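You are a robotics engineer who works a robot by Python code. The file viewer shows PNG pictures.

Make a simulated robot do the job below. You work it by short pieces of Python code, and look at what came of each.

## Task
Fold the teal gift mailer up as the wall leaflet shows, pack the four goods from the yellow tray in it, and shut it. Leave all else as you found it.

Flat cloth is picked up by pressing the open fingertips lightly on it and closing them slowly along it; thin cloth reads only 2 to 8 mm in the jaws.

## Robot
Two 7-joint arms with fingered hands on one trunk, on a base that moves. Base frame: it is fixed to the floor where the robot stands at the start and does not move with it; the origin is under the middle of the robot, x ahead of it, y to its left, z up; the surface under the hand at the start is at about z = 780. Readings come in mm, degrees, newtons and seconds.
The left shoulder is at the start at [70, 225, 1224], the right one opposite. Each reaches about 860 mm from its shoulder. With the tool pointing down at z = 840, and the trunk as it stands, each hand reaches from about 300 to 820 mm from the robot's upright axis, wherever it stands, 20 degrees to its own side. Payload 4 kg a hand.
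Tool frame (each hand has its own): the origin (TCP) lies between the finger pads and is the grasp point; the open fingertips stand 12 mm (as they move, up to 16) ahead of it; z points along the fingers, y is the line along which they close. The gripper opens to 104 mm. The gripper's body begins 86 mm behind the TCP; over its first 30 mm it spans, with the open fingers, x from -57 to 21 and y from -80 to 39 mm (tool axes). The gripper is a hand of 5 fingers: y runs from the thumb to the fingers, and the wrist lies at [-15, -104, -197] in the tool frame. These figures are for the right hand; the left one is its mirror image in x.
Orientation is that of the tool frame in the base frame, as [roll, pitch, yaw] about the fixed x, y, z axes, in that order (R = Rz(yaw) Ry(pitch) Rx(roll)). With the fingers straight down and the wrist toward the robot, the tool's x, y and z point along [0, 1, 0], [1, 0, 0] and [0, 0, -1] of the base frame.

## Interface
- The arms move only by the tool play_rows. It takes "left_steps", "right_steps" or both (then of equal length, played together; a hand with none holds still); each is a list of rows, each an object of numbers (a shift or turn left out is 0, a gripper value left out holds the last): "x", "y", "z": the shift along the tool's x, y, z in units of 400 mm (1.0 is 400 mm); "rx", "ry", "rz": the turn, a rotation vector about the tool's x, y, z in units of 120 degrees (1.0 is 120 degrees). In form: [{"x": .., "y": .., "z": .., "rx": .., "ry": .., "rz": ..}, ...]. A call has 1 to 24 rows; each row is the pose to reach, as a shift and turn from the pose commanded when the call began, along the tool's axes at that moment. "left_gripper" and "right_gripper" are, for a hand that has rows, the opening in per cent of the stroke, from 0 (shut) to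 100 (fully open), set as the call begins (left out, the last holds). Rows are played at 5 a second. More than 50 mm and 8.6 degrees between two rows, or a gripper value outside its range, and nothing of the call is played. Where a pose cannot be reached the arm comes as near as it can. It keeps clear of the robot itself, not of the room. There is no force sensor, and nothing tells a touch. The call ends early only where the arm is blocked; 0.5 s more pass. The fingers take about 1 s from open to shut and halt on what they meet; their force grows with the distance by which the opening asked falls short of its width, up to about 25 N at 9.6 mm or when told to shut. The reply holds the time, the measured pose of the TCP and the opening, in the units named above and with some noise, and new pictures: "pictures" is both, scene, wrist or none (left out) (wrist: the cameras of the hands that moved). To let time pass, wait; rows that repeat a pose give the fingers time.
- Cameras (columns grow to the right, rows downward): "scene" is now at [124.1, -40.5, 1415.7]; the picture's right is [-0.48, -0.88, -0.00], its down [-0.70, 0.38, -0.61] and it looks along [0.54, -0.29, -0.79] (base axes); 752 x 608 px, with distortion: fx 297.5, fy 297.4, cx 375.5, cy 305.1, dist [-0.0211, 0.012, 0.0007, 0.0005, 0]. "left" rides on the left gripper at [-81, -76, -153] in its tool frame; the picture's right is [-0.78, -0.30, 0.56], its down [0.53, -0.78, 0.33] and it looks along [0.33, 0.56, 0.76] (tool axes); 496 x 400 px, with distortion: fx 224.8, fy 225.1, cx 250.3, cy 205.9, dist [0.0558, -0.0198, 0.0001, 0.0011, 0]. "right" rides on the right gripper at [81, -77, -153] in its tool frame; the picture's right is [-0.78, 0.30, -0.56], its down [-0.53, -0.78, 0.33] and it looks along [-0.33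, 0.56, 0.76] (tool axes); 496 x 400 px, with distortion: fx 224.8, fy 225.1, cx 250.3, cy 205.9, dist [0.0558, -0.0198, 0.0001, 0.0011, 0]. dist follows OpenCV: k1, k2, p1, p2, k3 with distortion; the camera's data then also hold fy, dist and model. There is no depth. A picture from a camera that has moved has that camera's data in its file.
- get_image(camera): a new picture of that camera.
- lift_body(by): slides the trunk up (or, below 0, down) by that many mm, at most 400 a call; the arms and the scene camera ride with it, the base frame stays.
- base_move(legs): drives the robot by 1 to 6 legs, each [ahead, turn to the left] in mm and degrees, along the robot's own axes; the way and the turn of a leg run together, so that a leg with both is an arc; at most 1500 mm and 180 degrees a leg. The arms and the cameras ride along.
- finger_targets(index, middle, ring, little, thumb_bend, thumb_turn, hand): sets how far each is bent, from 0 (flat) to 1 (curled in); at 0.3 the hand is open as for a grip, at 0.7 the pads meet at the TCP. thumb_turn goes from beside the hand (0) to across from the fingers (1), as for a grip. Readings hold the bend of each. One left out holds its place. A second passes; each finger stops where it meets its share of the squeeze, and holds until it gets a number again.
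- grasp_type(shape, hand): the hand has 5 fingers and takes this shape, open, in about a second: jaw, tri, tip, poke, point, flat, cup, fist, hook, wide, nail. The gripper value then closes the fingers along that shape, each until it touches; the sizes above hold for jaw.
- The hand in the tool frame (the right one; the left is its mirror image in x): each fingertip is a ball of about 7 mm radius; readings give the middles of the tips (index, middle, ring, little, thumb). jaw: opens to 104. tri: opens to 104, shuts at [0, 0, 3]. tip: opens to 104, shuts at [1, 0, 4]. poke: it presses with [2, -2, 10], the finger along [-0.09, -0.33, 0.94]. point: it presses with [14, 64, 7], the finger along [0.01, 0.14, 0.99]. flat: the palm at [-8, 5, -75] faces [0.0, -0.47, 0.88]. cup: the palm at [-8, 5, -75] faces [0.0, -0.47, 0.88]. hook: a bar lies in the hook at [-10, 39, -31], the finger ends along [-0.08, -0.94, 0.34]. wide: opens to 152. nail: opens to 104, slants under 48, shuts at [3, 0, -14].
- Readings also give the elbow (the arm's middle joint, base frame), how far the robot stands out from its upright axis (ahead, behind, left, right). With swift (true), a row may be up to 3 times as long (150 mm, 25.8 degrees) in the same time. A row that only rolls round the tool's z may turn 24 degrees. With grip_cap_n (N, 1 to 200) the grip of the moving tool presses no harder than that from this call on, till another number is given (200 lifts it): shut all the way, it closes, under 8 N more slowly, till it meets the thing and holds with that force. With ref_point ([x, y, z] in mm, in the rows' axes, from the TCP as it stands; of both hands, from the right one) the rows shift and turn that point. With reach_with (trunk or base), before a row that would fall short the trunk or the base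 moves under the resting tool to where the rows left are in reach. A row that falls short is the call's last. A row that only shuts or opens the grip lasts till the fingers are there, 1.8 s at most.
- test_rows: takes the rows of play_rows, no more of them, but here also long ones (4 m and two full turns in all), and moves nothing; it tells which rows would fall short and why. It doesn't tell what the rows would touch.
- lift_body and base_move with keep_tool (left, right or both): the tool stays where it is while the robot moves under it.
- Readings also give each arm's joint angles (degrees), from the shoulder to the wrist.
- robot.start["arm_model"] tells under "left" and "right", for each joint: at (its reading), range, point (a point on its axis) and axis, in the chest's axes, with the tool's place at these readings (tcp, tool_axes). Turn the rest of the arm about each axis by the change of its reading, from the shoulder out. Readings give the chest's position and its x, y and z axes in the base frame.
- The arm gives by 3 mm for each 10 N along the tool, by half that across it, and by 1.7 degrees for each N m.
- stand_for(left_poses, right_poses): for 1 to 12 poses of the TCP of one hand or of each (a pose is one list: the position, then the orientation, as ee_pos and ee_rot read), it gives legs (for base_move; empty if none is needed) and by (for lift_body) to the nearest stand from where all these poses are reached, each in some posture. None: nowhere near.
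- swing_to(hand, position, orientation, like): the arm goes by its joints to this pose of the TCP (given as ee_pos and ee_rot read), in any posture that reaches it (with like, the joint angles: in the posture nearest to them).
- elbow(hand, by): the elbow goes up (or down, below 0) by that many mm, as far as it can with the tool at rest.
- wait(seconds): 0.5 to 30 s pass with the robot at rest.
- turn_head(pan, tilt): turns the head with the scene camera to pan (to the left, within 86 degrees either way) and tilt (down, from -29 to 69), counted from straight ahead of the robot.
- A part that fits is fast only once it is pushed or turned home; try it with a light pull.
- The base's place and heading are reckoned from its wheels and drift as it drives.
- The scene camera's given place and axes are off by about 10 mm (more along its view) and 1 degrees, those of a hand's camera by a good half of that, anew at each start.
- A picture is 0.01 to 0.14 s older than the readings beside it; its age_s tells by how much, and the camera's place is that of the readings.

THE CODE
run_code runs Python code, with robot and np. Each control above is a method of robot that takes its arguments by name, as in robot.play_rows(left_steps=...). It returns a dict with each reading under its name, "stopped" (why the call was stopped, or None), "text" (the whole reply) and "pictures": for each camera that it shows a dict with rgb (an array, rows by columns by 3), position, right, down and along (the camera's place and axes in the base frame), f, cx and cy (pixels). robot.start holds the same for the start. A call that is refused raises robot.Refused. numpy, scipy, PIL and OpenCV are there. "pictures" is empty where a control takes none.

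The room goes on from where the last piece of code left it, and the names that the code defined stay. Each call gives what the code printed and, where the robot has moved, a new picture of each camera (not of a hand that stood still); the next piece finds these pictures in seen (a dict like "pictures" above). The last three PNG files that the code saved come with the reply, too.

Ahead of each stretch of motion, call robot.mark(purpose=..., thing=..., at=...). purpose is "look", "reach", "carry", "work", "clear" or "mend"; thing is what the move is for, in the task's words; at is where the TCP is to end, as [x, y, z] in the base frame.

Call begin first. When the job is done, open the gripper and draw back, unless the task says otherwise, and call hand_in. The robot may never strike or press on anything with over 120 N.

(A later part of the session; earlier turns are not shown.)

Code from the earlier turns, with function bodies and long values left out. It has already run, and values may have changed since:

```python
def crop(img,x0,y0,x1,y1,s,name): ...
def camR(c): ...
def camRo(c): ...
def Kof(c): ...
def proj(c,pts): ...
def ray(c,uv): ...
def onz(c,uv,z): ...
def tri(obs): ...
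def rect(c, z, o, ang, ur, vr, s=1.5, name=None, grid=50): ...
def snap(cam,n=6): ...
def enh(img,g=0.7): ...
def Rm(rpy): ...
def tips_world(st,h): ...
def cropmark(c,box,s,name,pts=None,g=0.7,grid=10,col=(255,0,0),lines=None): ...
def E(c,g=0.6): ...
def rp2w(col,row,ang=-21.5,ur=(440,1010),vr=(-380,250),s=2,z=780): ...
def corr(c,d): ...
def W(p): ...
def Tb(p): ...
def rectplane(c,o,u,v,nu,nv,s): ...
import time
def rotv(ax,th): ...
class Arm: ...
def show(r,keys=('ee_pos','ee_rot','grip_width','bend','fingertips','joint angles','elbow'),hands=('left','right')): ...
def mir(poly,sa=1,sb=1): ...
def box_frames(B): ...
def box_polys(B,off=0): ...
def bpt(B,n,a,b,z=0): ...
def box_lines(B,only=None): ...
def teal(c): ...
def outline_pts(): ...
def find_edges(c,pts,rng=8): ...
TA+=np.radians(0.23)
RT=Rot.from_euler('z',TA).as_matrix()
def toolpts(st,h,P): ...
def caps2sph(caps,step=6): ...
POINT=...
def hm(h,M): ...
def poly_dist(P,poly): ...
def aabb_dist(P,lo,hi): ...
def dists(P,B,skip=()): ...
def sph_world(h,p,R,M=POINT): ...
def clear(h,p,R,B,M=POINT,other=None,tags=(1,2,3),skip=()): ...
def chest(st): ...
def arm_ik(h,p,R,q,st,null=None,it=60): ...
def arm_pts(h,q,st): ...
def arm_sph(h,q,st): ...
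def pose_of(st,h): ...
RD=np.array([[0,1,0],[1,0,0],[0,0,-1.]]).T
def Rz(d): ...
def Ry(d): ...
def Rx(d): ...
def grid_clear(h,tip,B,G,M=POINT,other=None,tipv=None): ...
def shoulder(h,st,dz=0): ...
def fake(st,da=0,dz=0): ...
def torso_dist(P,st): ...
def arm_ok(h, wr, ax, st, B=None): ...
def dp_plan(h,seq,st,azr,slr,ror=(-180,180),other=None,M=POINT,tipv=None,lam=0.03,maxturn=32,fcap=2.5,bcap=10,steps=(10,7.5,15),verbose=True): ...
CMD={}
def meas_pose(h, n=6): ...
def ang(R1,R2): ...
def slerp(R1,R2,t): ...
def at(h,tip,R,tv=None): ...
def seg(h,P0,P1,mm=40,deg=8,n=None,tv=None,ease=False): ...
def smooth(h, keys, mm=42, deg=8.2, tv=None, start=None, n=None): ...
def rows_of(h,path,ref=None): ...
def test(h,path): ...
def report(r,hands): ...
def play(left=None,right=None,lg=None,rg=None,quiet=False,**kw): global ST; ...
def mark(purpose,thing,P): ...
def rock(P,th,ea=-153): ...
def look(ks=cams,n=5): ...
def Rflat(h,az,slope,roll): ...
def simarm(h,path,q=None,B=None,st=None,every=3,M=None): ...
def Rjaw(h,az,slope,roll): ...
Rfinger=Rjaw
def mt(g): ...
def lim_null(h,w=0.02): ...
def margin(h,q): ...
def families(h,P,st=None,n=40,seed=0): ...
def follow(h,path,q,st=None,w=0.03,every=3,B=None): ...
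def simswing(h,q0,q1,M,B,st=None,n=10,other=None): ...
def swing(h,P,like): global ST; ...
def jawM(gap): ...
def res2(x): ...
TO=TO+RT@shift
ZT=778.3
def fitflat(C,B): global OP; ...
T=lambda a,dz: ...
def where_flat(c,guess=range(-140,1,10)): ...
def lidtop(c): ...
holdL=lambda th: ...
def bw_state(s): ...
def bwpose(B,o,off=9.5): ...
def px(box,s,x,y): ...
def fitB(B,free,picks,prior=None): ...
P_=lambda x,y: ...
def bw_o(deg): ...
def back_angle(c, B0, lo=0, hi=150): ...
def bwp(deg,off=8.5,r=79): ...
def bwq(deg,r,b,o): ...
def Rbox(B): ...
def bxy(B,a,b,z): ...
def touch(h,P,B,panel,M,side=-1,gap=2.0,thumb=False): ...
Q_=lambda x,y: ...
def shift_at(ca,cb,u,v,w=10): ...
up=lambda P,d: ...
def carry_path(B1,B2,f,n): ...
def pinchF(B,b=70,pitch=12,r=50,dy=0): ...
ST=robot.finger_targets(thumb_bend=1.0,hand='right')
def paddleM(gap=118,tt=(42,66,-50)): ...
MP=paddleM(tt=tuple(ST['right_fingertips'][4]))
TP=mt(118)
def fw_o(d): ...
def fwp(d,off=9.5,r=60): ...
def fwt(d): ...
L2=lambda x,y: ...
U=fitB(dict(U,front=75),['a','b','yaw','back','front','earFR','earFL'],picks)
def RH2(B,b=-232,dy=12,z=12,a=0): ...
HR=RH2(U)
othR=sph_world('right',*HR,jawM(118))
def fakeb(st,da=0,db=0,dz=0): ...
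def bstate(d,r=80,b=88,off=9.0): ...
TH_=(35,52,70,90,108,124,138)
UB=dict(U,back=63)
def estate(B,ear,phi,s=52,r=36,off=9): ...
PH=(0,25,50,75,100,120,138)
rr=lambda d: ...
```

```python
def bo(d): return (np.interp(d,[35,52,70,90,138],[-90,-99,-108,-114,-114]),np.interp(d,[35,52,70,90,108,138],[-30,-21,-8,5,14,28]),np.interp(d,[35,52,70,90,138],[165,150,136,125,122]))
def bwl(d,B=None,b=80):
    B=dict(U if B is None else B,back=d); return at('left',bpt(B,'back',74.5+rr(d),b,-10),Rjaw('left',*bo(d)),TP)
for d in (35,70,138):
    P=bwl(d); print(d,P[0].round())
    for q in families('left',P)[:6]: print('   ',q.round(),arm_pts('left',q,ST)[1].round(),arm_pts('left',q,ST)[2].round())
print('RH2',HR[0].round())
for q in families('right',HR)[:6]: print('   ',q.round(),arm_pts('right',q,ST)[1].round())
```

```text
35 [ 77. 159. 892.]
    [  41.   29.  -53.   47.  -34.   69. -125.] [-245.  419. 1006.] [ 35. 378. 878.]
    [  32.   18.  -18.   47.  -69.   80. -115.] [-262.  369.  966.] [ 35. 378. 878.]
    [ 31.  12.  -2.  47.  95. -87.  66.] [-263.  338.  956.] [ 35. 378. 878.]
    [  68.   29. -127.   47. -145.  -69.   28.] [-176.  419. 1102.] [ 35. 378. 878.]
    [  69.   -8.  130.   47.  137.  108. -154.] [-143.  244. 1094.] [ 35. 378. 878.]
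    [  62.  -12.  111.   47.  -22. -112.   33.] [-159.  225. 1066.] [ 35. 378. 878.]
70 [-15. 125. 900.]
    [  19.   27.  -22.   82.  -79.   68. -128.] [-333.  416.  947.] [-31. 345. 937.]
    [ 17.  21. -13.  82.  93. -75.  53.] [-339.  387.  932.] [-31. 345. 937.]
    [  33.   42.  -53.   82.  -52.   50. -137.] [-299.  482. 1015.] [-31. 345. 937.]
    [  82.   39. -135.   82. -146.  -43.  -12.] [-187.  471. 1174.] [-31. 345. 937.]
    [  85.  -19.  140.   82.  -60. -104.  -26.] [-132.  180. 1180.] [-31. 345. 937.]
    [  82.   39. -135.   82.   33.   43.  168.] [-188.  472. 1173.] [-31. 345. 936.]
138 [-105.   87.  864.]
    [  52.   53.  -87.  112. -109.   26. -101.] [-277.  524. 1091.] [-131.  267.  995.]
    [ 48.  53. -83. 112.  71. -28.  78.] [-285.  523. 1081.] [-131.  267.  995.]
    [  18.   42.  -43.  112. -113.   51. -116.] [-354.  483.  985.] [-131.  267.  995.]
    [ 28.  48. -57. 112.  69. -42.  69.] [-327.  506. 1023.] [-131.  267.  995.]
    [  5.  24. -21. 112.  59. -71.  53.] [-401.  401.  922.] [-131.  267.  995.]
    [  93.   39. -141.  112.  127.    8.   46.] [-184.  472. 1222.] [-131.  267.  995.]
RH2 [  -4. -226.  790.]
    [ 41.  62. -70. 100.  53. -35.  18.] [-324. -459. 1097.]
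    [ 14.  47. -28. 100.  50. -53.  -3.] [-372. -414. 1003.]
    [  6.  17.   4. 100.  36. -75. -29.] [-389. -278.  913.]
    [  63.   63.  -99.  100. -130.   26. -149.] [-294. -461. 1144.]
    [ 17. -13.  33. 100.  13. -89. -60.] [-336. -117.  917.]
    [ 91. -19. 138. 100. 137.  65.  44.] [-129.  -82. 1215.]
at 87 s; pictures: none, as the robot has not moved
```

```python
DS=(35,43,52,61,70,80,90,100,110,120,130,138)
print('here'); follow('left',[bwl(d) for d in DS],np.array([31,12,-2,47,95,-87,66.]),every=2)
for Bx in (dict(U,a=-80,b=-110,yaw=25),dict(U,a=-85,b=-100,yaw=32)):
    print(Bx)
    dy=Bx['yaw']-U['yaw']
    pth=[at('left',bpt(dict(Bx,back=d),'back',74.5+rr(d),80,-10),Rz(dy)@Rjaw('left',*bo(d)),TP) for d in DS]
    for q0 in ([31,12,-2,47,95,-87,66.],[32,18,-18,47,-69,80,-115.]):
        q,e=arm_ik('left',*pth[0],np.array(q0),ST,it=80); print(' e',round(e,1)); follow('left',pth,q,every=3)
    H=RH2(Bx); print(H[0].round(),clear('right',*H,Bx,jawM(118),skip=('table','inR','rimR','outR')), [bpt(Bx,*x).round() for x in (('inR',-67.5,-268.5),('inL',-67.5,268.5),('outL',-74.5,189),('base',-74.5,113),('base',74.5,113))])
```

```text
here
   0 [ 31.  12.  -3.  47.  96. -86.  66.] err 0.0 elbow [-263.  340.  956.] (-3, 'handle')
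   2 [ 21.  15.  -6.  69.  95. -81.  63.] err 0.0 elbow [-312.  356.  933.] (-9, 'handle')
   4 [ 16.  19. -10.  82.  91. -77.  53.] err 0.0 elbow [-340.  376.  927.] (-24, 'handle')
   6 [ 13.  23. -14.  92.  86. -73.  44.] err 0.0 elbow [-361.  394.  928.] (-39, 'handle')
   8 [ 10.  26. -19. 103.  77. -69.  50.] err 0.0 elbow [-377.  413.  932.] (-53, 'handle')
   10 [  8.  29. -24. 110.  66. -66.  54.] err 0.0 elbow [-388.  425.  935.] (-62, 'handle')
   11 [  8.  30. -26. 112.  62. -65.  56.] err 0.0 elbow [-390.  428.  937.] (-65, 'handle')
{'a': -80, 'b': -110, 'yaw': 25, 'back': 34.4, 'front': 75.6, 'earFR': -7.4, 'earFL': -10.9}
 e 0.0
   0 [ 16.   5.  -5.  72.  90. -69.  77.] err 0.0 elbow [-339.  298.  911.] (24, 'torso')
   3 [  8.  10. -15.  92.  80. -62.  71.] err 0.0 elbow [-380.  327.  904.] (17, 'handle')
   6 [  7.  16. -24. 104.  68. -58.  61.] err 0.0 elbow [-391.  356.  908.] (-6, 'handle')
   9 [  6.  17. -33. 114.  46. -60.  73.] err 0.0 elbow [-395.  360.  908.] (-9, 'handle')
   11 [  6.  17. -39. 116.  34. -63.  77.] err 0.0 elbow [-395.  354.  907.] (-4, 'handle')
 e 0.0
   0 [  18.   15.  -20.   72.  -74.   59. -105.] err 0.0 elbow [-330.  350.  923.] (-4, 'handle')
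   3 [  13.   22.  -29.   92.  -89.   49. -108.] err 0.0 elbow [-359.  386.  925.] (-32, 'handle')
   6 [  14.   28.  -39.  104. -105.   44. -113.] err 0.0 elbow [-358.  415.  938.] (-54, 'handle')
   9 [  16.   28.  -47.  114. -133.   49.  -95.] err 0.0 elbow [-352.  414.  939.] (-54, 'handle')
   11 [  16.   26.  -51.  116. -145.   56.  -89.] err 0.0 elbow [-350.  402.  935.] (-45, 'handle')
[  18. -320.  790.] [(33.3, 'earBR', 1), (52.2, 'rack0', 1), (61.0, 'earFR', 1)] [array([ -28., -382.,  779.]), array([-255.,  105.,  779.]), array([-227.,   30.,  779.]), array([-195.,  -39.,  779.]), array([-60.,  24., 779.])]
{'a': -85, 'b': -100, 'yaw': 32, 'back': 34.4, 'front': 75.6, 'earFR': -7.4, 'earFL': -10.9}
 e 0.0
   0 [  6.   5.  -2.  84.  89. -64.  80.] err 0.0 elbow [-394.  302.  898.] (18, 'torso')
   3 [ -0.  11. -12. 102.  76. -57.  75.] err 0.0 elbow [-429.  331.  898.] (15, 'handle')
   6 [ -1.  17. -23. 112.  60. -54.  67.] err 0.0 elbow [-436.  359.  904.] (-6, 'handle')
   9 [ -2.  15. -31. 120.  36. -60.  78.] err 0.0 elbow [-439.  349.  901.] (2, 'handle')
   11 [ -1.  14. -37. 121.  23. -64.  82.] err 0.0 elbow [-438.  338.  899.] (10, 'handle')
 e 0.0
   0 [   8.   18.  -17.   84.  -76.   51. -102.] err 0.0 elbow [-384.  368.  912.] (-16, 'handle')
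   3 [   5.   25.  -27.  102.  -95.   42. -102.] err 0.0 elbow [-404.  403.  922.] (-44, 'handle')
   6 [   7.   30.  -37.  112. -117.   39. -102.] err 0.0 elbow [-397.  425.  934.] (-63, 'handle')
   9 [   6.   25.  -41.  120. -145.   52.  -89.] err 0.0 elbow [-401.  399.  921.] (-41, 'handle')
   11 [   6.   22.  -46.  121. -157.   60.  -86.] err 0.0 elbow [-400.  381.  914.] (-26, 'handle')
[  38. -297.  790.] [(33.3, 'earBR', 1), (61.0, 'earFR', 1), (69.8, 'rack0', 1)] [array([   0., -363.,  779.]), array([-285.,   92.,  779.]), array([-248.,   21.,  779.]), array([-208.,  -44.,  779.]), array([-82.,  35., 779.])]
at 87 s; pictures: none, as the robot has not moved
```

```python
def arm_ok(h,wr,ax,st,B=None):
    S=shoulder(h,st); d=wr-S; L=np.linalg.norm(d,axis=1); u=d/L[:,None]
    l1,l2=330.6,310.6; x=(L**2+l1**2-l2**2)/(2*L); rr_=np.sqrt(np.maximum(l1**2-x**2,0))
    dn=np.array([-0.3,0,-1.])-u*(u@np.array([-0.3,0,-1.]))[:,None]; dn/=np.linalg.norm(dn,axis=1,keepdims=True)
    ou=np.cross(u,dn)*(1 if h=='left' else -1)
    best=np.full(len(wr),-99.); bs=np.zeros(len(wr))
    for sw in range(0,81,10):
        e=S+u*x[:,None]+rr_[:,None]*(np.cos(np.radians(sw))*dn+np.sin(np.radians(sw))*ou)
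        fa=(wr-e)/l2; an=np.degrees(np.arccos(np.clip((fa*ax).sum(1),-1,1)))
        m=103-an
        for p,rad in ((e,58),(e+.33*(wr-e),55),(e+.66*(wr-e),52),(wr,50),(e+.2*(S-e),59),(e+.4*(S-e),60)):
            m=np.minimum(m,np.min(list(dists(p,None).values()),0)-rad-10)
            if rad<59: m=np.minimum(m,torso_dist(p,st)-rad-10)
        k=m>best; best[k]=m[k]; bs[k]=sw
    return np.minimum(best,np.minimum(625-L,L-235)),bs
B1=dict(U,a=-100,b=-45,yaw=-22)
def basehold(h,B,a=0,b=0,dy=0,z=12): return (bxy(B,a,b,z),Rz(B['yaw']+dy)@RD)
oR=sph_world('right',*basehold('right',B1,10,-20,20),jawM(60))
UB=dict(B1,back=63)
for M,tv,nm,r_ in ((POINT,None,'point',36),(MP,TP,'paddle',48)):
    print(nm,'earBL'); dp_plan('left',[estate(UB,'earBL',p,s=52,r=r_,off=10) for p in PH],ST,(-140,0),(-15,75),(-60,181),other=oR,M=M,tipv=tv)
print('earFL'); parFL=dp_plan('left',[estate(dict(UB,earBL=67),'earFL',p) for p in PH],ST,(-140,30),(0,90),(-90,181),other=oR)
```

```text
point earBL
cost 4.4
   [-140.   15.  120.] finger 2.5 body 7.2 arm 9 sw 20 [ 53.  68. 807.]
   [-120.    22.5  120. ] finger 3.6 body 9.3 arm 15 sw 0 [ 34.  75. 817.]
   [-120.    22.5  120. ] finger 8.4 body 12.3 arm 15 sw 10 [ 13.  73. 826.]
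   [-120.    22.5  120. ] finger 11.8 body 20.0 arm 18 sw 10 [ -5.  61. 833.]
   [-120.    22.5  120. ] finger 13.3 body 28.7 arm 21 sw 10 [-18.  42. 835.]
   [-120.    22.5  120. ] finger 12.8 body 35.2 arm 23 sw 10 [-22.  24. 834.]
   [-120.    22.5  120. ] finger 11.1 body 37.1 arm 24 sw 10 [-21.   8. 830.]
paddle earBL
cost 0.0
   [-120.    22.5  120. ] finger 3.6 body 18.6 arm 21 sw 10 [ 58.  66. 817.]
   [-120.    22.5  120. ] finger 5.2 body 33.0 arm 18 sw 10 [ 39.  73. 828.]
   [-120.    22.5  120. ] finger 6.2 body 47.4 arm 18 sw 10 [ 18.  71. 837.]
   [-120.    22.5  120. ] finger 6.4 body 55.0 arm 18 sw 10 [ -0.  59. 843.]
   [-120.    22.5  120. ] finger 5.8 body 55.3 arm 19 sw 10 [-13.  40. 846.]
   [-120.    22.5  120. ] finger 4.7 body 54.7 arm 21 sw 10 [-17.  22. 845.]
   [-120.    22.5  120. ] finger 3.4 body 50.8 arm 22 sw 10 [-16.   6. 841.]
earFL
cost 0.5
   [-70.    7.5 180. ] finger 7.5 body 10.0 arm 17 sw 10 [-125.  140.  812.]
   [-70.    7.5 180. ] finger 10.8 body 14.8 arm 16 sw 10 [-104.  131.  817.]
   [-70.    7.5 180. ] finger 12.1 body 18.2 arm 17 sw 10 [-90. 114. 822.]
   [-70.    7.5 180. ] finger 11.1 body 18.7 arm 18 sw 10 [-85.  92. 826.]
   [-70.    7.5 180. ] finger 8.2 body 14.5 arm 19 sw 10 [-89.  69. 827.]
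   [-70.    7.5 180. ] finger 4.7 body 12.3 arm 21 sw 10 [-98.  54. 826.]
   [-80.    7.5 180. ] finger 3.2 body 9.3 arm 15 sw 10 [-111.   43.  824.]
at 87 s; pictures: none, as the robot has not moved
```

```python
def pinchW(B,b=-75,r=52,sl=60,back=0):
    R,t=box_frames(B)['front']; n=R[:,2]; rh=-R[:,0]; bh=R[:,1]
    z=np.cos(np.radians(sl))*bh-np.sin(np.radians(sl))*rh
    return (bpt(B,'front',-74.5-r,b)-z*(back+3),np.c_[np.cross(n,z),n,z])
qR=np.array(ST['right_joint angles']); qL=np.array(ST['left_joint angles'])
PG=pinchW(U); PG1=pinchW(B1)
print(PG[0].round(),PG1[0].round(),ang(PG[1],CMD['right'][1]))
print(clear('right',*PG,U,jawM(17),tags=(1,2,3)),clear('right',*PG,U,jawM(60),tags=(0,1,2,3)))
A1=(CMD['right'][0]+[-12,-30,35],slerp(CMD['right'][1],PG[1],0.45))
A2=pinchW(U,back=48)
pR=smooth('right',[A1,A2,PG])
print(len(pR)); q,w=follow('right',pR,qR,B=U); print(w)
for P in pR: print(P[0].round(),clear('right',*P,U,jawM(70),tags=(0,1,2,3))[:2])
def Bmix(t): return dict(U,**{k:U[k]+(B1[k]-U[k])*t for k in('a','b','yaw')})
pT=[pinchW(Bmix(t)) for t in np.linspace(0,1,9)[1:]]
q,w=follow('right',pT,q,B=None); print(w)
def LH2(B,b=232,dy=-12,z=12,a=0): return (bxy(B,a,b,z),Rz(B['yaw']+dy)@RD)
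HL=LH2(B1); print(HL[0].round())
pL=smooth('left',[(CMD['left'][0]+[0,0,60],CMD['left'][1]),(HL[0]+[-10,-10,100],HL[1]),(HL[0]+[0,0,30],HL[1])])
follow('left',pL,qL,every=2)
for q_ in families('left',HL)[:8]: print('   ',q_.round(),arm_pts('left',q_,ST)[1].round())
```

```text
[-133. -102.  832.] [-210.  -83.  832.] 157.52143310853432
[(9.8, 'front', 1), (12.0, 'earFR', 1), (44.6, 'base', 1)] [(21.7, 'front', 0), (22.5, 'earFR', 2), (36.8, 'table', 0)]
21
   0 [-48.  16.  -7. 135.  42. -25. 140.] err 0.0 elbow [-669. -266.  995.] (35, 'torso')
   3 [-49.  27.  -4. 136.  49. -20. 119.] err 0.0 elbow [-653. -329. 1015.] (65, 'torso')
   6 [-49.  41.  -3. 136.  51. -15. 104.] err 0.0 elbow [-618. -394. 1042.] (94, 'torso')
   9 [-47.  53.  -2. 135.  49. -10.  93.] err 0.0 elbow [-576. -443. 1074.] (115, 'torso')
   12 [-41.  63.  -5. 134.  44.  -9.  83.] err 0.0 elbow [-527. -473. 1097.] (129, 'torso')
   15 [-27.  71. -16. 131.  38. -10.  73.] err 0.0 elbow [-478. -488. 1113.] (136, 'torso')
   18 [ -8.  73. -32. 129.  32. -14.  58.] err 0.0 elbow [-443. -490. 1113.] (137, 'torso')
   20 [ -4.  63. -40. 123.  28. -17.  51.] err 0.0 elbow [-439. -466. 1060.] (126, 'torso')
8.015868994748834
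[-183.  -81.  888.] [(17.4, 'front', 0), (62.2, 'table', 1)]
[-187.  -85.  894.] [(21.6, 'front', 0), (58.3, 'earFR', 1)]
[-189.  -89.  900.] [(26.3, 'front', 0), (54.0, 'earFR', 1)]
[-191.  -93.  905.] [(31.0, 'front', 0), (50.6, 'earFR', 1)]
[-192.  -96.  910.] [(34.1, 'front', 1), (48.4, 'earFR', 1)]
[-192. -100.  913.] [(34.8, 'front', 1), (47.8, 'earFR', 1)]
[-193. -103.  915.] [(35.4, 'front', 1), (44.5, 'earFR', 1)]
[-193. -106.  917.] [(35.9, 'front', 1), (42.0, 'earFR', 1)]
[-193. -108.  917.] [(36.5, 'front', 1), (40.8, 'earFR', 1)]
[-192. -111.  917.] [(36.5, 'front', 1), (40.1, 'earFR', 1)]
[-188. -113.  916.] [(33.9, 'front', 1), (36.5, 'earFR', 1)]
[-183. -116.  914.] [(29.6, 'front', 1), (31.4, 'earFR', 1)]
[-177. -119.  912.] [(26.0, 'front', 1), (27.7, 'earFR', 1)]
[-170. -121.  908.] [(23.6, 'front', 0), (24.0, 'earFR', 0)]
[-163. -123.  904.] [(20.0, 'earFR', 0), (20.8, 'front', 0)]
[-156. -125.  899.] [(20.2, 'earFR', 0), (21.0, 'front', 0)]
[-149. -127.  893.] [(23.4, 'front', 0), (23.8, 'earFR', 0)]
[-143. -128.  886.] [(26.6, 'front', 0), (26.7, 'earFR', 0)]
[-138. -128.  877.] [(29.1, 'earFR', 0), (29.4, 'front', 0)]
[-134. -119.  856.] [(26.7, 'front', 0), (27.7, 'earFR', 0)]
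[-133. -102.  832.] [(22.5, 'earFR', 2), (26.7, 'front', 0)]
   0 [-14.  58. -30. 127.  18. -21.  56.] err 0.0 elbow [-473. -453. 1042.] (120, 'torso')
   3 [-33.  41. -18. 134.  -2. -31.  62.] err 0.0 elbow [-568. -390. 1000.] (89, 'torso')
   6 [-44.  21. -17. 137. -23. -35.  65.] err 0.0 elbow [-647. -293.  988.] (16, 'torso')
   7 [-47.  15. -18. 138. -31. -34.  67.] err 0.0 elbow [-667. -258.  991.] (-8, 'torso')
6.429892122520554
[-13. 170. 790.]
   0 [ 47.  11. -81.  97.  11. -93.  86.] err 0.0 elbow [-203.  315. 1003.] (24, 'handle')
   2 [ 52.  18. -79. 107.  19. -91.  78.] err 0.0 elbow [-191.  354. 1030.] (2, 'handle')
   4 [ 55.  36. -77. 116.  30. -75.  61.] err 0.0 elbow [-215.  450. 1067.] (-63, 'wall')
   6 [ 58.  48. -77. 116.  44. -58.  38.] err 0.0 elbow [-247.  506. 1102.] (-119, 'wall')
   8 [ 51.  46. -79. 107.  39. -49.  36.] err 0.0 elbow [-256.  498. 1074.] (-111, 'wall')
    [ 41.  43. -69. 104.  36. -50.  29.] [-277.  485. 1036.]
    [ 10.  15. -19. 104.  25. -72. -12.] [-372.  350.  910.]
    [  60.   45.  -94.  104. -145.   41. -134.] [-236.  493. 1097.]
at 87 s; pictures: none, as the robot has not moved
```

```python
B1=dict(U,a=-82,b=-70,yaw=-25)
def armclear(h,q,st,B=None):
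    A=arm_sph(h,q,st); D=dists(A[:,:3],B); D['torso']=torso_dist(A[:,:3],st)+np.where(np.arange(len(A))<4,200,0)
    return sorted((round(float((v-A[:,3]).min())),n) for n,v in D.items())[:2]
def circle(h,P,q0,st,B=None,steps=(-3,-2,-1,0,1,2,3),d=15):
    # postures round the elbow circle
    q0,e=arm_ik(h,*P,np.array(q0,float),st,it=80); out={0:q0}
    for sg in (1,-1):
        q=q0.copy()
        for k in range(1,max(steps)+1):
            tgt=q0[2]+sg*k*d
            q,e=arm_ik(h,*P,q,st,null=lambda x:np.eye(7)[2]*np.clip(tgt-x[2],-8,8)*np.pi/180,it=40); out[sg*k]=q if e<1 else None
    for k in sorted(out):
        q=out[k]
        if q is not None: print('   ',q.round(),arm_pts(h,q,st)[1].round(),armclear(h,q,st,B))
HL=LH2(B1,b=236,dy=-8); print(HL[0].round(),[clear('left',*HL,dict(B1,back=d),jawM(118),skip=('table','inL','rimL','outL'))[:2] for d in (110,125,138)])
for dz in (0,-80):
    print('dz',dz); circle('left',HL,[10,15,-19,104,25,-72,-12],fakeb(ST,0,0,dz))
UB=dict(B1,back=63); Bx,tp=estate(UB,'earBL',0,s=52,r=48,off=10); PE=at('left',tp,Rjaw('left',-118,22,120),TP)
for dz in (0,-80):
    print('ear dz',dz); circle('left',PE,[16,19,-10,82,91,-77,53],fakeb(ST,0,0,dz))
```

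```text
[ 18. 144. 790.] [[(29.3, 'earBL', 1), (53.7, 'dustL', 2)], [(30.0, 'earBL', 1), (34.6, 'dustL', 3)], [(24.6, 'dustL', 3), (32.0, 'earBL', 1)]]
dz 0
    [ 41.  36. -66.  97.  36. -52.  26.] [-258.  452. 1019.] [(-65, 'wall'), (-62, 'handle')]
    [ 31.  31. -51.  97.  33. -58.  16.] [-286.  428.  980.] [(-71, 'handle'), (-41, 'wall')]
    [ 22.  22. -36.  97.  29. -65.   4.] [-315.  388.  942.] [(-33, 'handle'), (-1, 'wall')]
    [ 15.  10. -21.  97.  22. -71. -10.] [-342.  325.  914.] [(16, 'handle'), (35, 'torso')]
    [ 12.  -5.  -6.  97.  13. -76. -27.] [-360.  243.  905.] [(-1, 'torso'), (71, 'handle')]
    [ 12. -20.   9.  97.   3. -78. -44.] [-361.  161.  923.] [(-38, 'torso'), (108, 'wall')]
dz -80
    [ 49.  39. -65. 106.  42. -61.  29.] [-241.  467.  973.] [(-80, 'wall'), (-75, 'handle')]
    [ 38.  34. -50. 106.  39. -69.  19.] [-263.  442.  927.] [(-58, 'handle'), (-55, 'wall')]
    [ 28.  24. -35. 106.  33. -76.   8.] [-288.  398.  881.] [(-19, 'handle'), (-11, 'wall')]
    [ 21.  11. -20. 106.  24. -84.  -6.] [-314.  326.  845.] [(26, 'handle'), (41, 'torso')]
    [ 17.  -7.  -5. 106.  11. -90. -25.] [-332.  231.  835.] [(0, 'torso'), (65, 'handle')]
    [ 17. -22.   8. 106.  -0. -91. -41.] [-336.  151.  856.] [(-30, 'torso'), (81, 'handle')]
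ear dz 0
    [ 50.  29. -70.  72. 107. -42.  35.] [-214.  418. 1038.] [(-31, 'wall'), (-30, 'handle')]
    [ 42.  26. -55.  72.  95. -50.  37.] [-233.  401. 1006.] [(-50, 'handle'), (-14, 'wall')]
    [ 36.  20. -40.  72.  83. -59.  37.] [-251.  373.  976.] [(-33, 'handle'), (14, 'wall')]
    [ 30.  12. -25.  72.  71. -69.  34.] [-267.  333.  952.] [(4, 'handle'), (54, 'torso')]
    [ 27.   2. -10.  72.  58. -79.  29.] [-277.  283.  939.] [(32, 'torso'), (48, 'handle')]
    [ 27.  -8.   5.  72.  44. -87.  22.] [-280.  229.  940.] [(12, 'torso'), (80, 'handle')]
    [ 29. -18.  20.  72.  30. -94.  14.] [-276.  179.  956.] [(-3, 'torso'), (106, 'handle')]
ear dz -80
    [ 57.  34. -71.  82. 104. -45.  47.] [-205.  442.  995.] [(-58, 'handle'), (-55, 'wall')]
    [ 48.  30. -56.  82.  93. -53.  49.] [-220.  424.  956.] [(-62, 'handle'), (-37, 'wall')]
    [ 40.  24. -41.  82.  83. -63.  49.] [-236.  394.  919.] [(-26, 'handle'), (-7, 'wall')]
    [ 34.  15. -26.  82.  71. -74.  46.] [-251.  349.  888.] [(8, 'handle'), (38, 'wall')]
    [ 31.   4. -11.  82.  58. -86.  41.] [-262.  290.  869.] [(39, 'torso'), (45, 'handle')]
    [ 30.  -9.   4.  82.  44. -96.  32.] [-266.  224.  870.] [(14, 'torso'), (67, 'table')]
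    [  32.  -20.   19.   82.   28. -103.   22.] [-263.  165.  890.] [(-3, 'torso'), (81, 'handle')]
at 87 s; pictures: none, as the robot has not moved
```

```python
ST_=fakeb(ST,0,-140)
print('H2'); circle('left',HL,[10,15,-19,104,25,-72,-12],ST_)
print('ear'); circle('left',PE,[16,19,-10,82,91,-77,53],ST_)
for nm,p,yw in (('tin',(-78,383,800),20),('green',(205,412,800),0),('green',(205,412,800),25)):
    for s_,l in ((ST,'here'),(ST_,'right')):
        print(nm,yw,l); circle('left',(np.array(p,float),Rz(yw)@Ry(-12 if nm=='green' else 0)@RD),[10,15,-19,90,25,-72,-12],s_,steps=(2,))
for sl,b in ((60,-75),(50,-60)):
    print('pinch',sl,b)
    for Bx in (U,B1): circle('right',pinchW(Bx,b=b,sl=sl),[-4,63,-40,123,28,-17,51],ST_,steps=(1,),d=20)
```

```text
H2
    [ 34.  52. -55.  96.  54. -44.   5.] [-316.  381. 1048.] [(-50, 'handle'), (6, 'wall')]
    [ 24.  46. -40.  96.  52. -51.  -2.] [-334.  361. 1012.] [(-31, 'handle'), (26, 'wall')]
    [ 17.  37. -25.  96.  47. -59. -11.] [-351.  325.  972.] [(9, 'handle'), (62, 'wall')]
    [ 12.  25. -10.  96.  40. -69. -22.] [-363.  267.  933.] [(67, 'torso'), (78, 'handle')]
    [ 12.  10.   5.  96.  31. -78. -36.] [-361.  188.  908.] [(34, 'torso'), (126, 'table')]
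    [ 15.  -6.  20.  96.  19. -85. -51.] [-343.  106.  910.] [(3, 'torso'), (124, 'table')]
    [ 22. -18.  35.  96.   7. -89. -66.] [-314.   40.  934.] [(-14, 'torso'), (133, 'table')]
ear
    [ 46.  41. -61.  69. 117. -54.  19.] [-254.  337. 1049.] [(-5, 'handle'), (50, 'wall')]
    [ 39.  37. -46.  69. 105. -61.  22.] [-266.  320. 1020.] [(10, 'handle'), (67, 'wall')]
    [ 33.  31. -31.  69.  93. -69.  23.] [-276.  294.  991.] [(36, 'handle'), (91, 'torso')]
    [ 29.  23. -16.  69.  81. -78.  23.] [-281.  258.  966.] [(76, 'handle'), (76, 'torso')]
    [ 28.  14.  -1.  69.  67. -88.  20.] [-280.  211.  948.] [(58, 'torso'), (115, 'tray')]
    [ 29.   4.  14.  69.  52. -97.  15.] [-271.  161.  944.] [(40, 'torso'), (119, 'table')]
    [  32.   -5.   29.   69.   36. -104.    7.] [-255.  114.  954.] [(28, 'torso'), (121, 'tray')]
tin 20 here
    [ -2.  55. -25. 119.  14. -69.  64.] [-436.  537. 1025.] [(-150, 'wall'), (-65, 'handle')]
    [ -9.  40. -10. 119.  11. -72.  47.] [-466.  482.  968.] [(-95, 'wall'), (-44, 'handle')]
    [-10.  18.   5. 119.   5. -76.  24.] [-479.  377.  911.] [(-19, 'handle'), (10, 'wall')]
    [ -4.  -5.  20. 119.  -2. -76.  -2.] [-453.  253.  893.] [(-16, 'torso'), (10, 'handle')]
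    [  5. -22.  35. 119.  -7. -75. -23.] [-403.  160.  915.] [(-66, 'torso'), (28, 'handle')]
tin 20 right
    [-16.  70. -10. 106.  30. -46.  57.] [-461.  441. 1106.] [(-56, 'handle'), (-54, 'wall')]
    [-18.  53.   5. 106.  31. -55.  37.] [-488.  397. 1029.] [(-58, 'handle'), (-10, 'wall')]
    [-11.  30.  20. 106.  26. -67.  12.] [-482.  303.  942.] [(-5, 'handle'), (36, 'wall')]
    [  0.  10.  35. 106.  16. -76. -12.] [-429.  200.  900.] [(20, 'handle'), (31, 'torso')]
    [ 13.  -4.  50. 106.   6. -80. -32.] [-358.  124.  904.] [(7, 'torso'), (34, 'handle')]
green 0 here
    [ 41.  31. -32.  54.  38. -36.   6.] [-246.  433. 1016.] [(-62, 'handle'), (-46, 'wall')]
    [ 38.  25. -17.  54.  32. -40.  -3.] [-247.  407.  996.] [(-62, 'handle'), (-30, 'wall')]
    [ 36.  18.  -2.  54.  25. -43. -13.] [-244.  373.  982.] [(-33, 'handle'), (-30, 'wall')]
    [ 37.  11.  13.  54.  18. -46. -24.] [-236.  337.  977.] [(-30, 'wall'), (0, 'handle')]
    [ 40.   3.  28.  54.  10. -48. -34.] [-222.  302.  982.] [(-30, 'wall'), (32, 'handle')]
green 0 right
    [ 56.  31. -28.  16.  78. -32. -48.] [-199.  296. 1077.] [(-30, 'wall'), (60, 'handle')]
    [ 55.  29. -13.  16.  65. -34. -49.] [-198.  290. 1073.] [(-30, 'wall'), (64, 'handle')]
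    [ 55.  27.   2.  16.  51. -35. -51.] [-196.  285. 1071.] [(-30, 'wall'), (69, 'handle')]
    [ 55.  25.  17.  16.  38. -37. -54.] [-193.  279. 1070.] [(-30, 'wall'), (75, 'handle')]
    [ 56.  23.  32.  16.  25. -38. -57.] [-189.  273. 1071.] [(-30, 'wall'), (82, 'handle')]
green 25 here
    [ 40.  24. -29.  57.   2. -49.  47.] [-239.  399.  999.] [(-54, 'handle'), (-12, 'wall')]
    [ 37.  17. -14.  57.  -5. -49.  36.] [-242.  366.  981.] [(-26, 'handle'), (21, 'wall')]
    [ 36.  10.   1.  57. -12. -48.  25.] [-240.  328.  971.] [(7, 'handle'), (32, 'wall')]
    [ 37.   2.  16.  57. -19. -46.  14.] [-232.  289.  972.] [(32, 'wall'), (43, 'handle')]
    [ 40.  -5.  31.  57. -26. -42.   3.] [-220.  252.  982.] [(32, 'wall'), (37, 'torso')]
green 25 right
    [ 46.  31. -25.  37.  20. -34.  25.] [-226.  294. 1037.] [(32, 'wall'), (43, 'handle')]
    [ 45.  26. -10.  37.  13. -35.  17.] [-224.  276. 1026.] [(32, 'wall'), (61, 'handle')]
    [ 44.  22.   5.  37.   5. -36.   8.] [-218.  256. 1018.] [(32, 'wall'), (83, 'handle')]
    [ 46.  17.  20.  37.  -3. -36.  -1.] [-209.  234. 1017.] [(32, 'wall'), (83, 'torso')]
    [ 48.  12.  35.  37. -11. -36. -10.] [-198.  213. 1021.] [(32, 'wall'), (78, 'torso')]
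pinch 60 -75
    [ 17.  44. -64. 123.  -0. -38.  75.] [-364. -533.  985.] [(100, 'torso'), (154, 'rackF')]
    [  0.  34. -44. 123.  13. -40.  48.] [-429. -493.  943.] [(77, 'torso'), (156, 'table')]
    [-14.  16. -25. 123.  25. -48.  15.] [-502. -401.  908.] [(35, 'torso'), (156, 'table')]
    [-20.  17. -55. 127. -55. -67.  92.] [-543. -397.  917.] [(-69, 'torso'), (238, 'table')]
    [-41.  -5. -35. 127. -55. -40.  69.] [-649. -279.  965.] [(-114, 'torso'), (238, 'table')]
pinch 50 -60
    [ 18.  45. -67. 119.   0. -25.  82.] [-359. -538.  991.] [(103, 'torso'), (133, 'table')]
    [  3.  37. -47. 119.  22. -28.  49.] [-418. -505.  952.] [(83, 'torso'), (133, 'table')]
    [-11.  21. -27. 119.  39. -39.  16.] [-487. -429.  914.] [(47, 'torso'), (133, 'table')]
    [-25.  16. -49. 125. -57. -50.  99.] [-570. -394.  926.] [(-69, 'torso'), (224, 'table')]
    [-44.  -7. -29. 125. -45. -25.  66.] [-659. -266.  976.] [(-115, 'torso'), (224, 'table')]
    [-49. -18. -24. 125. -25. -18.  39.] [-669. -211. 1004.] [(-132, 'torso'), (224, 'table')]
at 87 s; pictures: none, as the robot has not moved
```

```python
ST_=fakeb(ST,0,-140,-70)
HR=RH2(U); othR=sph_world('right',*HR,jawM(118))
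par=dp_plan('left',[bstate(d,rr(d),80,10) for d in TH_],ST_,(-130,-60),(-37.5,45),(90,196),other=othR,M=MP,tipv=TP)
for q0 in ([31,12,-2,47,95,-87,66.],[33,31,-31,69,93,-69,23]):
    q,e=arm_ik('left',*bwl(35),np.array(q0,float),ST_,it=80); print(' e',round(e,1)); follow('left',[bwl(d) for d in DS],q,st=ST_,every=2)
UB=dict(U,back=63); oL=sph_world('left',*basehold('left',U,10,20,-20),jawM(60))
print('earBR'); dp_plan('right',[estate(UB,'earBR',p,s=52,r=48,off=10) for p in PH],ST_,(40,150),(-15,60),(60,181),other=oL,M=MP,tipv=TP)
```

```text
cost 5.6
   [-90. -30. 165.] finger 5.8 body 12.0 arm 7 sw 30 [ 82. 125. 843.]
   [-100.   -22.5  150. ] finger 5.3 body 14.0 arm 16 sw 40 [ 44. 114. 852.]
   [-110.    -7.5  135. ] finger 6.8 body 11.5 arm 15 sw 40 [ 13. 105. 851.]
   [-120.    0.  120.] finger 8.1 body 19.0 arm 15 sw 40 [-12.  97. 849.]
   [-120.     7.5  120. ] finger 4.6 body 19.6 arm 18 sw 40 [-33.  91. 845.]
   [-120.    22.5  120. ] finger 4.4 body 28.7 arm 16 sw 40 [-48.  86. 837.]
   [-120.   30.  120.] finger 3.3 body 35.0 arm 21 sw 40 [-58.  83. 827.]
 e 0.0
   0 [ 36.  25.   1.  45. 102. -99.  71.] err 0.0 elbow [-253.  273.  925.] (19, 'wall')
   2 [ 25.  29.   0.  67. 105. -94.  66.] err 0.0 elbow [-305.  292.  901.] (35, 'wall')
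   4 [ 19.  33.  -2.  80. 104. -89.  54.] err 0.0 elbow [-338.  313.  898.] (52, 'wall')
   6 [ 14.  37.  -3.  91. 102. -85.  43.] err 0.0 elbow [-364.  332.  902.] (40, 'handle')
   8 [  9.  42.  -4. 103.  97. -79.  45.] err 0.0 elbow [-390.  353.  914.] (22, 'handle')
   10 [  4.  46.  -6. 112.  90. -73.  47.] err 0.0 elbow [-409.  369.  926.] (4, 'handle')
   11 [  3.  48.  -7. 115.  86. -71.  47.] err 0.0 elbow [-415.  375.  931.] (-2, 'handle')
 e 0.0
   0 [ 38.  33. -19.  45. 122. -91.  68.] err 0.0 elbow [-260.  306.  943.] (19, 'wall')
   2 [ 27.  38. -14.  67. 118. -85.  63.] err 0.0 elbow [-311.  330.  925.] (33, 'handle')
   4 [ 20.  41. -12.  80. 113. -82.  52.] err 0.0 elbow [-341.  345.  923.] (23, 'handle')
   6 [ 15.  44. -10.  91. 108. -79.  41.] err 0.0 elbow [-366.  358.  925.] (13, 'handle')
   8 [ 10.  48. -10. 103. 101. -73.  44.] err 0.0 elbow [-390.  375.  936.] (-6, 'handle')
   10 [  6.  52. -11. 112.  93. -67.  46.] err 0.0 elbow [-407.  389.  948.] (-22, 'handle')
   11 [  5.  53. -12. 115.  89. -65.  48.] err 0.0 elbow [-411.  393.  953.] (-28, 'handle')
earBR
cost 0.0
   [110.  15. 120.] finger 3.5 body 30.3 arm 67 sw 80 [  77. -129.  817.]
   [110.  15. 120.] finger 6.9 body 41.2 arm 68 sw 80 [  57. -135.  828.]
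   [110.  15. 120.] finger 8.8 body 52.0 arm 70 sw 80 [  37. -130.  837.]
   [110.  15. 120.] finger 9.5 body 57.9 arm 72 sw 80 [  20. -116.  843.]
   [110.  15. 120.] finger 8.9 body 58.3 arm 74 sw 80 [  9. -96. 846.]
   [110.  15. 120.] finger 7.2 body 57.2 arm 75 sw 80 [  6. -78. 845.]
   [110.  15. 120.] finger 3.9 body 50.5 arm 76 sw 80 [  8. -62. 841.]
at 87 s; pictures: none, as the robot has not moved
```

```python
ST_=fakeb(ST,0,-145)
B1=dict(U,a=-82,b=-38,yaw=-25)
def pinchL(B,b=70,r=54,sl=75,back=0,front=None):
    if front is not None: B=dict(B,front=front)
    R,t=box_frames(B)['front']; n=R[:,2]; rh=-R[:,0]; bh=R[:,1]
    z=-np.cos(np.radians(sl))*bh-np.sin(np.radians(sl))*rh
    return (bpt(B,'front',-74.5-r,b)-z*(back+3),np.c_[np.cross(n,z),n,z])
def Bmix(t): return dict(U,**{k:U[k]+(B1[k]-U[k])*t for k in('a','b','yaw')})
for sl,b in ((90,40),(70,40),(70,70)):
    print('pinch',sl,b)
    for Bx in (U,B1):
        P=pinchL(Bx,b=b,sl=sl,front=84); print(P[0].round()); circle('left',P,[0,30,-30,120,20,-70,0],ST_,steps=(2,),d=18)
HL=LH2(B1,b=236,dy=-8); print('H2',HL[0].round()); circle('left',HL,[12,25,-10,96,40,-69,-22],ST_,steps=(2,))
```

```text
pinch 90 40
[-159.   11.  836.]
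    [  18.   32.  -70.  133.  -15. -106.   83.] [-348.  285.  950.] [(54, 'torso'), (55, 'handle')]
    [  0.  23. -52. 133. -27. -99.  64.] [-433.  239.  912.] [(30, 'torso'), (110, 'handle')]
    [-18.   3. -34. 133. -38. -84.  41.] [-532.  133.  903.] [(-39, 'torso'), (204, 'handle')]
    [-31. -22. -21. 133. -42. -65.  17.] [-586.   -4.  953.] [(-128, 'torso'), (227, 'table')]
    [-31. -22. -21. 133. -42. -65.  17.] [-586.   -4.  953.] [(-128, 'torso'), (227, 'table')]
[-138.   32.  836.]
    [ 18.  53. -60. 134.   9. -62.  51.] [-373.  382. 1025.] [(-52, 'handle'), (5, 'wall')]
    [  3.  45. -42. 134.  11. -64.  36.] [-420.  352.  981.] [(-19, 'handle'), (35, 'wall')]
    [-10.  28. -24. 134.  13. -69.  13.] [-482.  277.  930.] [(65, 'torso'), (81, 'handle')]
    [-18.  -0.  -6. 134.  12. -75. -19.] [-531.  122.  903.] [(-5, 'torso'), (209, 'handle')]
    [-19. -22.   5. 134.   9. -79. -42.] [-525.    5.  926.] [(-120, 'torso'), (211, 'table')]
pinch 70 40
[-159.   12.  836.]
    [  2.  42. -56. 137. -17. -77.  91.] [-427.  337.  968.] [(0, 'handle'), (50, 'wall')]
    [-14.  30. -38. 137. -18. -72.  72.] [-502.  281.  935.] [(41, 'torso'), (84, 'handle')]
    [-28.   5. -20. 137. -16. -63.  42.] [-584.  151.  923.] [(-14, 'torso'), (204, 'handle')]
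    [-35. -22.  -7. 137.  -8. -57.   8.] [-603.    1.  960.] [(-124, 'torso'), (221, 'table')]
    [-35. -22.  -7. 137.  -8. -57.   8.] [-603.    1.  960.] [(-124, 'torso'), (221, 'table')]
[-138.   33.  836.]
    [ 12.  60. -50. 127.  35. -38.  43.] [-397.  406. 1052.] [(-51, 'handle'), (-19, 'wall')]
    [ -1.  51. -32. 127.  40. -45.  28.] [-435.  377. 1007.] [(-46, 'handle'), (10, 'wall')]
    [-12.  33. -14. 127.  44. -59.   9.] [-483.  303.  945.] [(54, 'handle'), (77, 'torso')]
    [-14.   4.   4. 127.  39. -80. -16.] [-507.  153.  899.] [(10, 'torso'), (180, 'handle')]
    [ -8. -22.  21. 127.  27. -96. -40.] [-472.   10.  915.] [(-115, 'torso'), (185, 'table')]
pinch 70 70
[-168.   41.  836.]
    [ -3.  48. -51. 139. -16. -73.  92.] [-448.  361.  989.] [(-25, 'handle'), (26, 'wall')]
    [-19.  35. -33. 139. -15. -68.  73.] [-519.  307.  955.] [(54, 'torso'), (69, 'handle')]
    [-31.   9. -15. 139. -10. -61.  41.] [-597.  174.  932.] [(8, 'torso'), (195, 'handle')]
    [-35. -22.  -1. 139.  -0. -58.   2.] [-606.    3.  961.] [(-122, 'torso'), (226, 'table')]
    [-35. -22.  -1. 139.  -0. -58.   2.] [-606.    3.  961.] [(-122, 'torso'), (226, 'table')]
[-125.   60.  836.]
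    [ 12.  63. -47. 125.  43. -34.  36.] [-402.  415. 1067.] [(-41, 'handle'), (-28, 'wall')]
    [ -2.  54. -29. 125.  48. -42.  23.] [-435.  390. 1022.] [(-53, 'handle'), (-3, 'wall')]
    [-11.  37. -11. 125.  50. -58.   6.] [-478.  321.  956.] [(33, 'handle'), (66, 'wall')]
    [-12.   8.   7. 125.  44. -80. -16.] [-494.  177.  899.] [(21, 'torso'), (154, 'handle')]
    [ -4. -19.  25. 125.  30. -98. -40.] [-450.   27.  908.] [(-95, 'torso'), (164, 'handle')]
H2 [ 18. 176. 790.]
    [ 23.  49. -37.  94.  57. -49.  -9.] [-345.  369. 1021.] [(-39, 'handle'), (18, 'wall')]
    [ 16.  40. -22.  94.  53. -58. -16.] [-359.  335.  981.] [(-3, 'handle'), (52, 'wall')]
    [ 12.  28.  -7.  94.  45. -68. -26.] [-367.  280.  941.] [(63, 'handle'), (74, 'torso')]
    [ 12.  13.   8.  94.  35. -79. -39.] [-360.  204.  913.] [(42, 'torso'), (123, 'handle')]
    [ 16.  -2.  23.  94.  22. -86. -53.] [-337.  125.  911.] [(14, 'torso'), (124, 'table')]
at 87 s; pictures: none, as the robot has not moved
```

```python
print(TA,TO,RT.round(4))
Cbefore=look(['scene'],n=8)['scene']
L_up=(np.array([-40,5,890.]),CMD['left'][1])
pL=seg('left',CMD['left'],L_up,n=3)
follow('left',pL,np.array(ST['left_joint angles']),every=1)
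mark('clear','teal gift mailer',L_up)
play(left=pL)
b0=ST['robot x, y, heading']; print(b0)
```

```text
-0.3939208121751202 [ 549.67 -277.5     0.  ] [[ 0.92  0.38  0.  ]
 [-0.38  0.92 -0.  ]
 [-0.    0.    1.  ]]
   0 [ 48.  10. -81.  98.  12. -94.  87.] err 0.0 elbow [-202.  314. 1004.] (25, 'handle')
   1 [ 50.  10. -79. 101.  14. -98.  86.] err 0.0 elbow [-192.  312. 1016.] (29, 'handle')
   2 [  53.   10.  -78.  104.   18. -103.   86.] err 0.0 elbow [-180.  309. 1030.] (36, 'handle')
stopped: None t 87.8 chest z 1224.5
  left tcp [-41.2   6.4 891. ] off [-1.2  1.4  1. ] 0.1 deg w 5.4 idx [-31.1   1.7 886.6] thumb [-51.1   6.6 888.3] elbow [-181.  307. 1026.] 
     q [52.1, 9.6, -76.3, 105.0, 16.5, -103.6, 84.7] bend [0.69, 0.69, 0.68, 0.68, 0.68, 1.0]
[91.1, -39.4, -22.4]
at 88 s; pictures: scene, left
```

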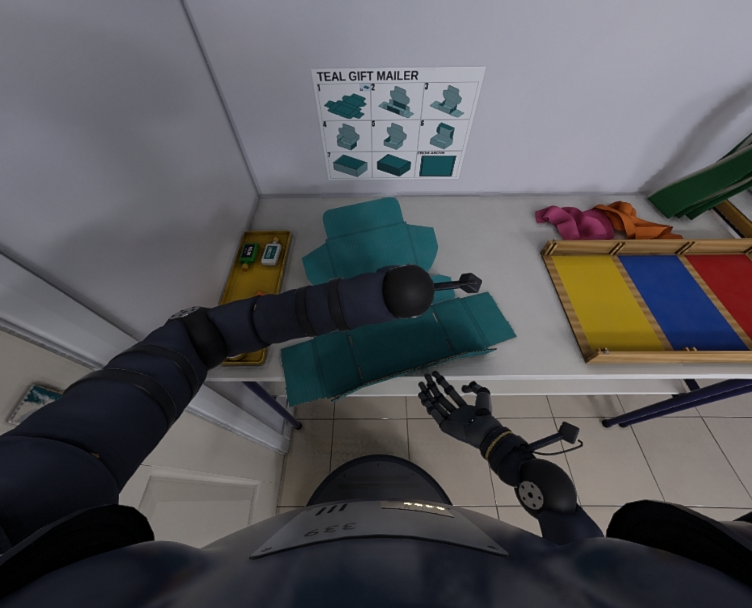

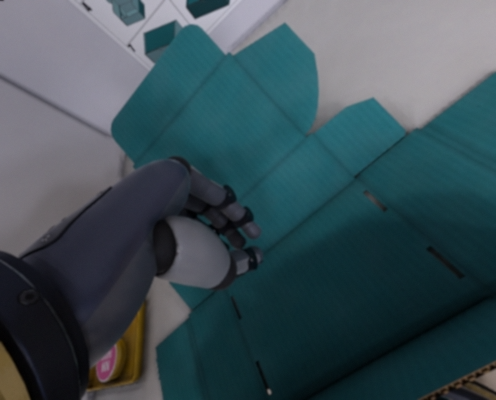

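```python
ax0=Tb([b0[0],b0[1],0]); print(ax0)
SP=np.vstack([sph_world('left',*pose_of(ST,'left'),jawM(16)),sph_world('right',*pose_of(ST,'right'),MP),arm_sph('left',np.array(ST['left_joint angles']),ST),arm_sph('right',np.array(ST['right_joint angles']),ST)])
def swept(th,da,db):
    Pn=(SP[:,:3]-ax0)@Rz(th).T+ax0+[da,db,0]; return sorted((round(float((v-SP[:,3]).min())),n) for n,v in dists(Pn,U).items())[:2]
for th in (0,-10,-20,-30,-45,-60,-90): print(th,swept(th,0,0))
for t in (0,30,50,60,70,80,90): print(t,swept(-90+t,-35*(1-np.cos(np.radians(t))),-190+35*np.sin(np.radians(t))))
Cbefore=look(['scene'],n=8)['scene']
```

```text
[-514.83   43.86    0.  ]
0 [(16, 'front'), (36, 'handle')]
-10 [(52, 'table'), (56, 'front')]
-20 [(44, 'earFR'), (46, 'front')]
-30 [(44, 'earFR'), (72, 'front')]
-45 [(109, 'table'), (110, 'rackF')]
-60 [(117, 'front'), (120, 'earFR')]
-90 [(189, 'earFR'), (192, 'wall')]
0 [(160, 'rackF'), (200, 'rack0')]
30 [(143, 'rackF'), (149, 'earFR')]
50 [(51, 'rackF'), (93, 'rack0')]
60 [(46, 'rackF'), (90, 'rack0')]
70 [(94, 'earFR'), (99, 'table')]
80 [(57, 'earFR'), (74, 'table')]
90 [(49, 'earFR'), (50, 'front')]
at 88 s; pictures: none, as the robot has not moved
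```

```python
mark('reach','teal gift mailer',L_up[0]+[-35,-155,0])
r=robot.base_move(legs=[[0,-90],[190,0],[-55,90]])
print(r['text']); ST=r
```

```text
time_s: 96.9
left_ee_pos: [419.8, -391.8, 889.4]
left_ee_rot: [-179.9, -0.2, 74.5]
left_grip_width: 6.0
left_shape: wide
left_bend: [0.69, 0.69, 0.68, 0.68, 0.68, 1.0]
left_fingertips: [[-6.0, 9.3, 4.4], [11.2, 9.6, 4.0], [28.1, 10.0, 1.1], [42.0, 12.6, -11.7], [0.3, -10.0, 2.9]]
left_joint angles: [51.9, 9.6, -76.3, 104.9, 16.4, -103.5, 84.6]
left_elbow: [408.3, -59.1, 1024.8]
right_ee_pos: [260.2, -413.6, 880.7]
right_ee_rot: [-78.7, 5.2, -84.0]
right_grip_width: 50.0
right_shape: fingers
right_bend: [0.3, 0.3, 0.26, 0.3, 1.0, 0.2]
right_fingertips: [[5.6, 57.9, 3.0], [-10.9, 59.6, 3.7], [-28.7, 65.9, -2.3], [-44.9, 57.5, -18.9], [39.1, 41.7, -51.0]]
right_joint angles: [-47.2, 14.6, -8.5, 134.1, 37.8, -25.7, 147.4]
right_elbow: [-258.6, -388.2, 989.9]
trunk travel left (down, up): [-718.0, 222.0]
robot x, y, heading: [1.7, -165.1, -23.4]
stands out: [523.0, 270.0, 322.0, 367.0]
chest position: [1.8, -166.4, 1223.3]
chest axes: [[0.9188, -0.3948, -0.0002], [0.3948, 0.9188, -0.0001], [0.0003, 0.0, 1.0]]
head pan, tilt: [0.0, 56.0]
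at 97 s; pictures: scene, right, left
```

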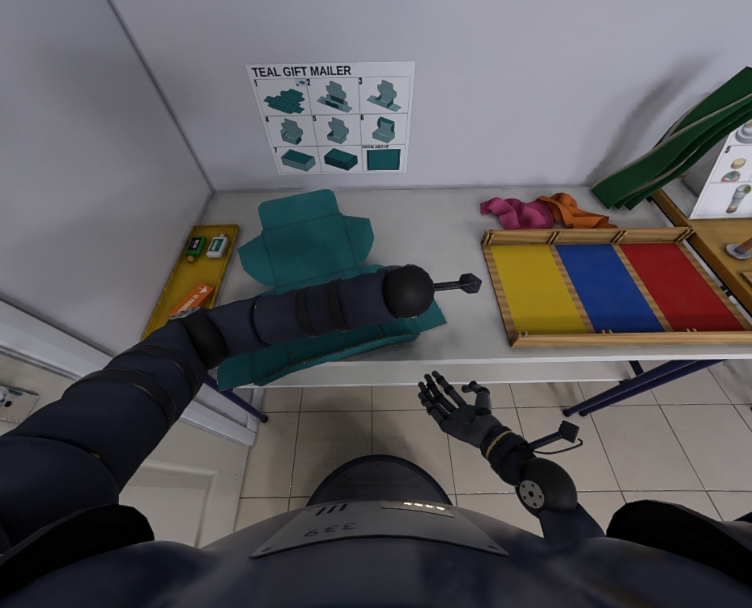

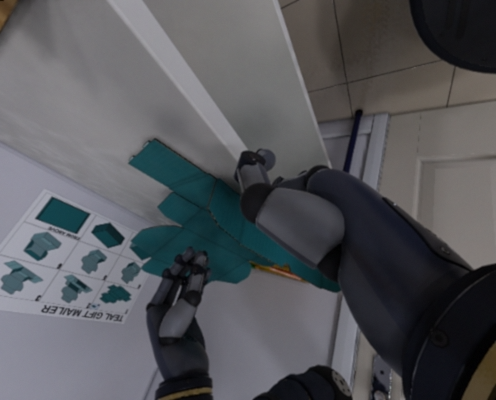

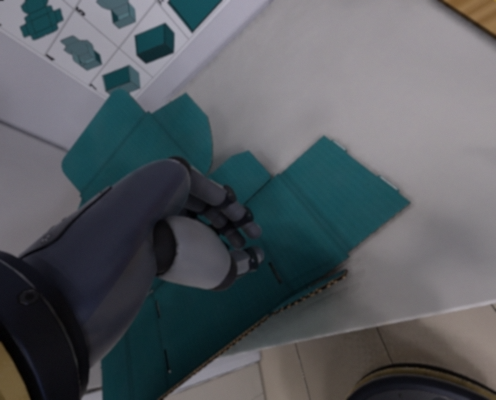

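```python
C=look(n=6)
cropmark(C['scene'],(170,160,520,430),3.4,'s.png',lines=box_lines(U)+[[W((-153,b,ZT)) for b in (440,0,-400,-900)]],grid=0)
cropmark(C['left'],(0,0,496,400),2.4,'l.png',lines=box_lines(U)+[[W((-153,b,ZT)) for b in (100,0,-200,-400)]],grid=0)
```

```text
at 97 s; pictures: s.png, l.png
```

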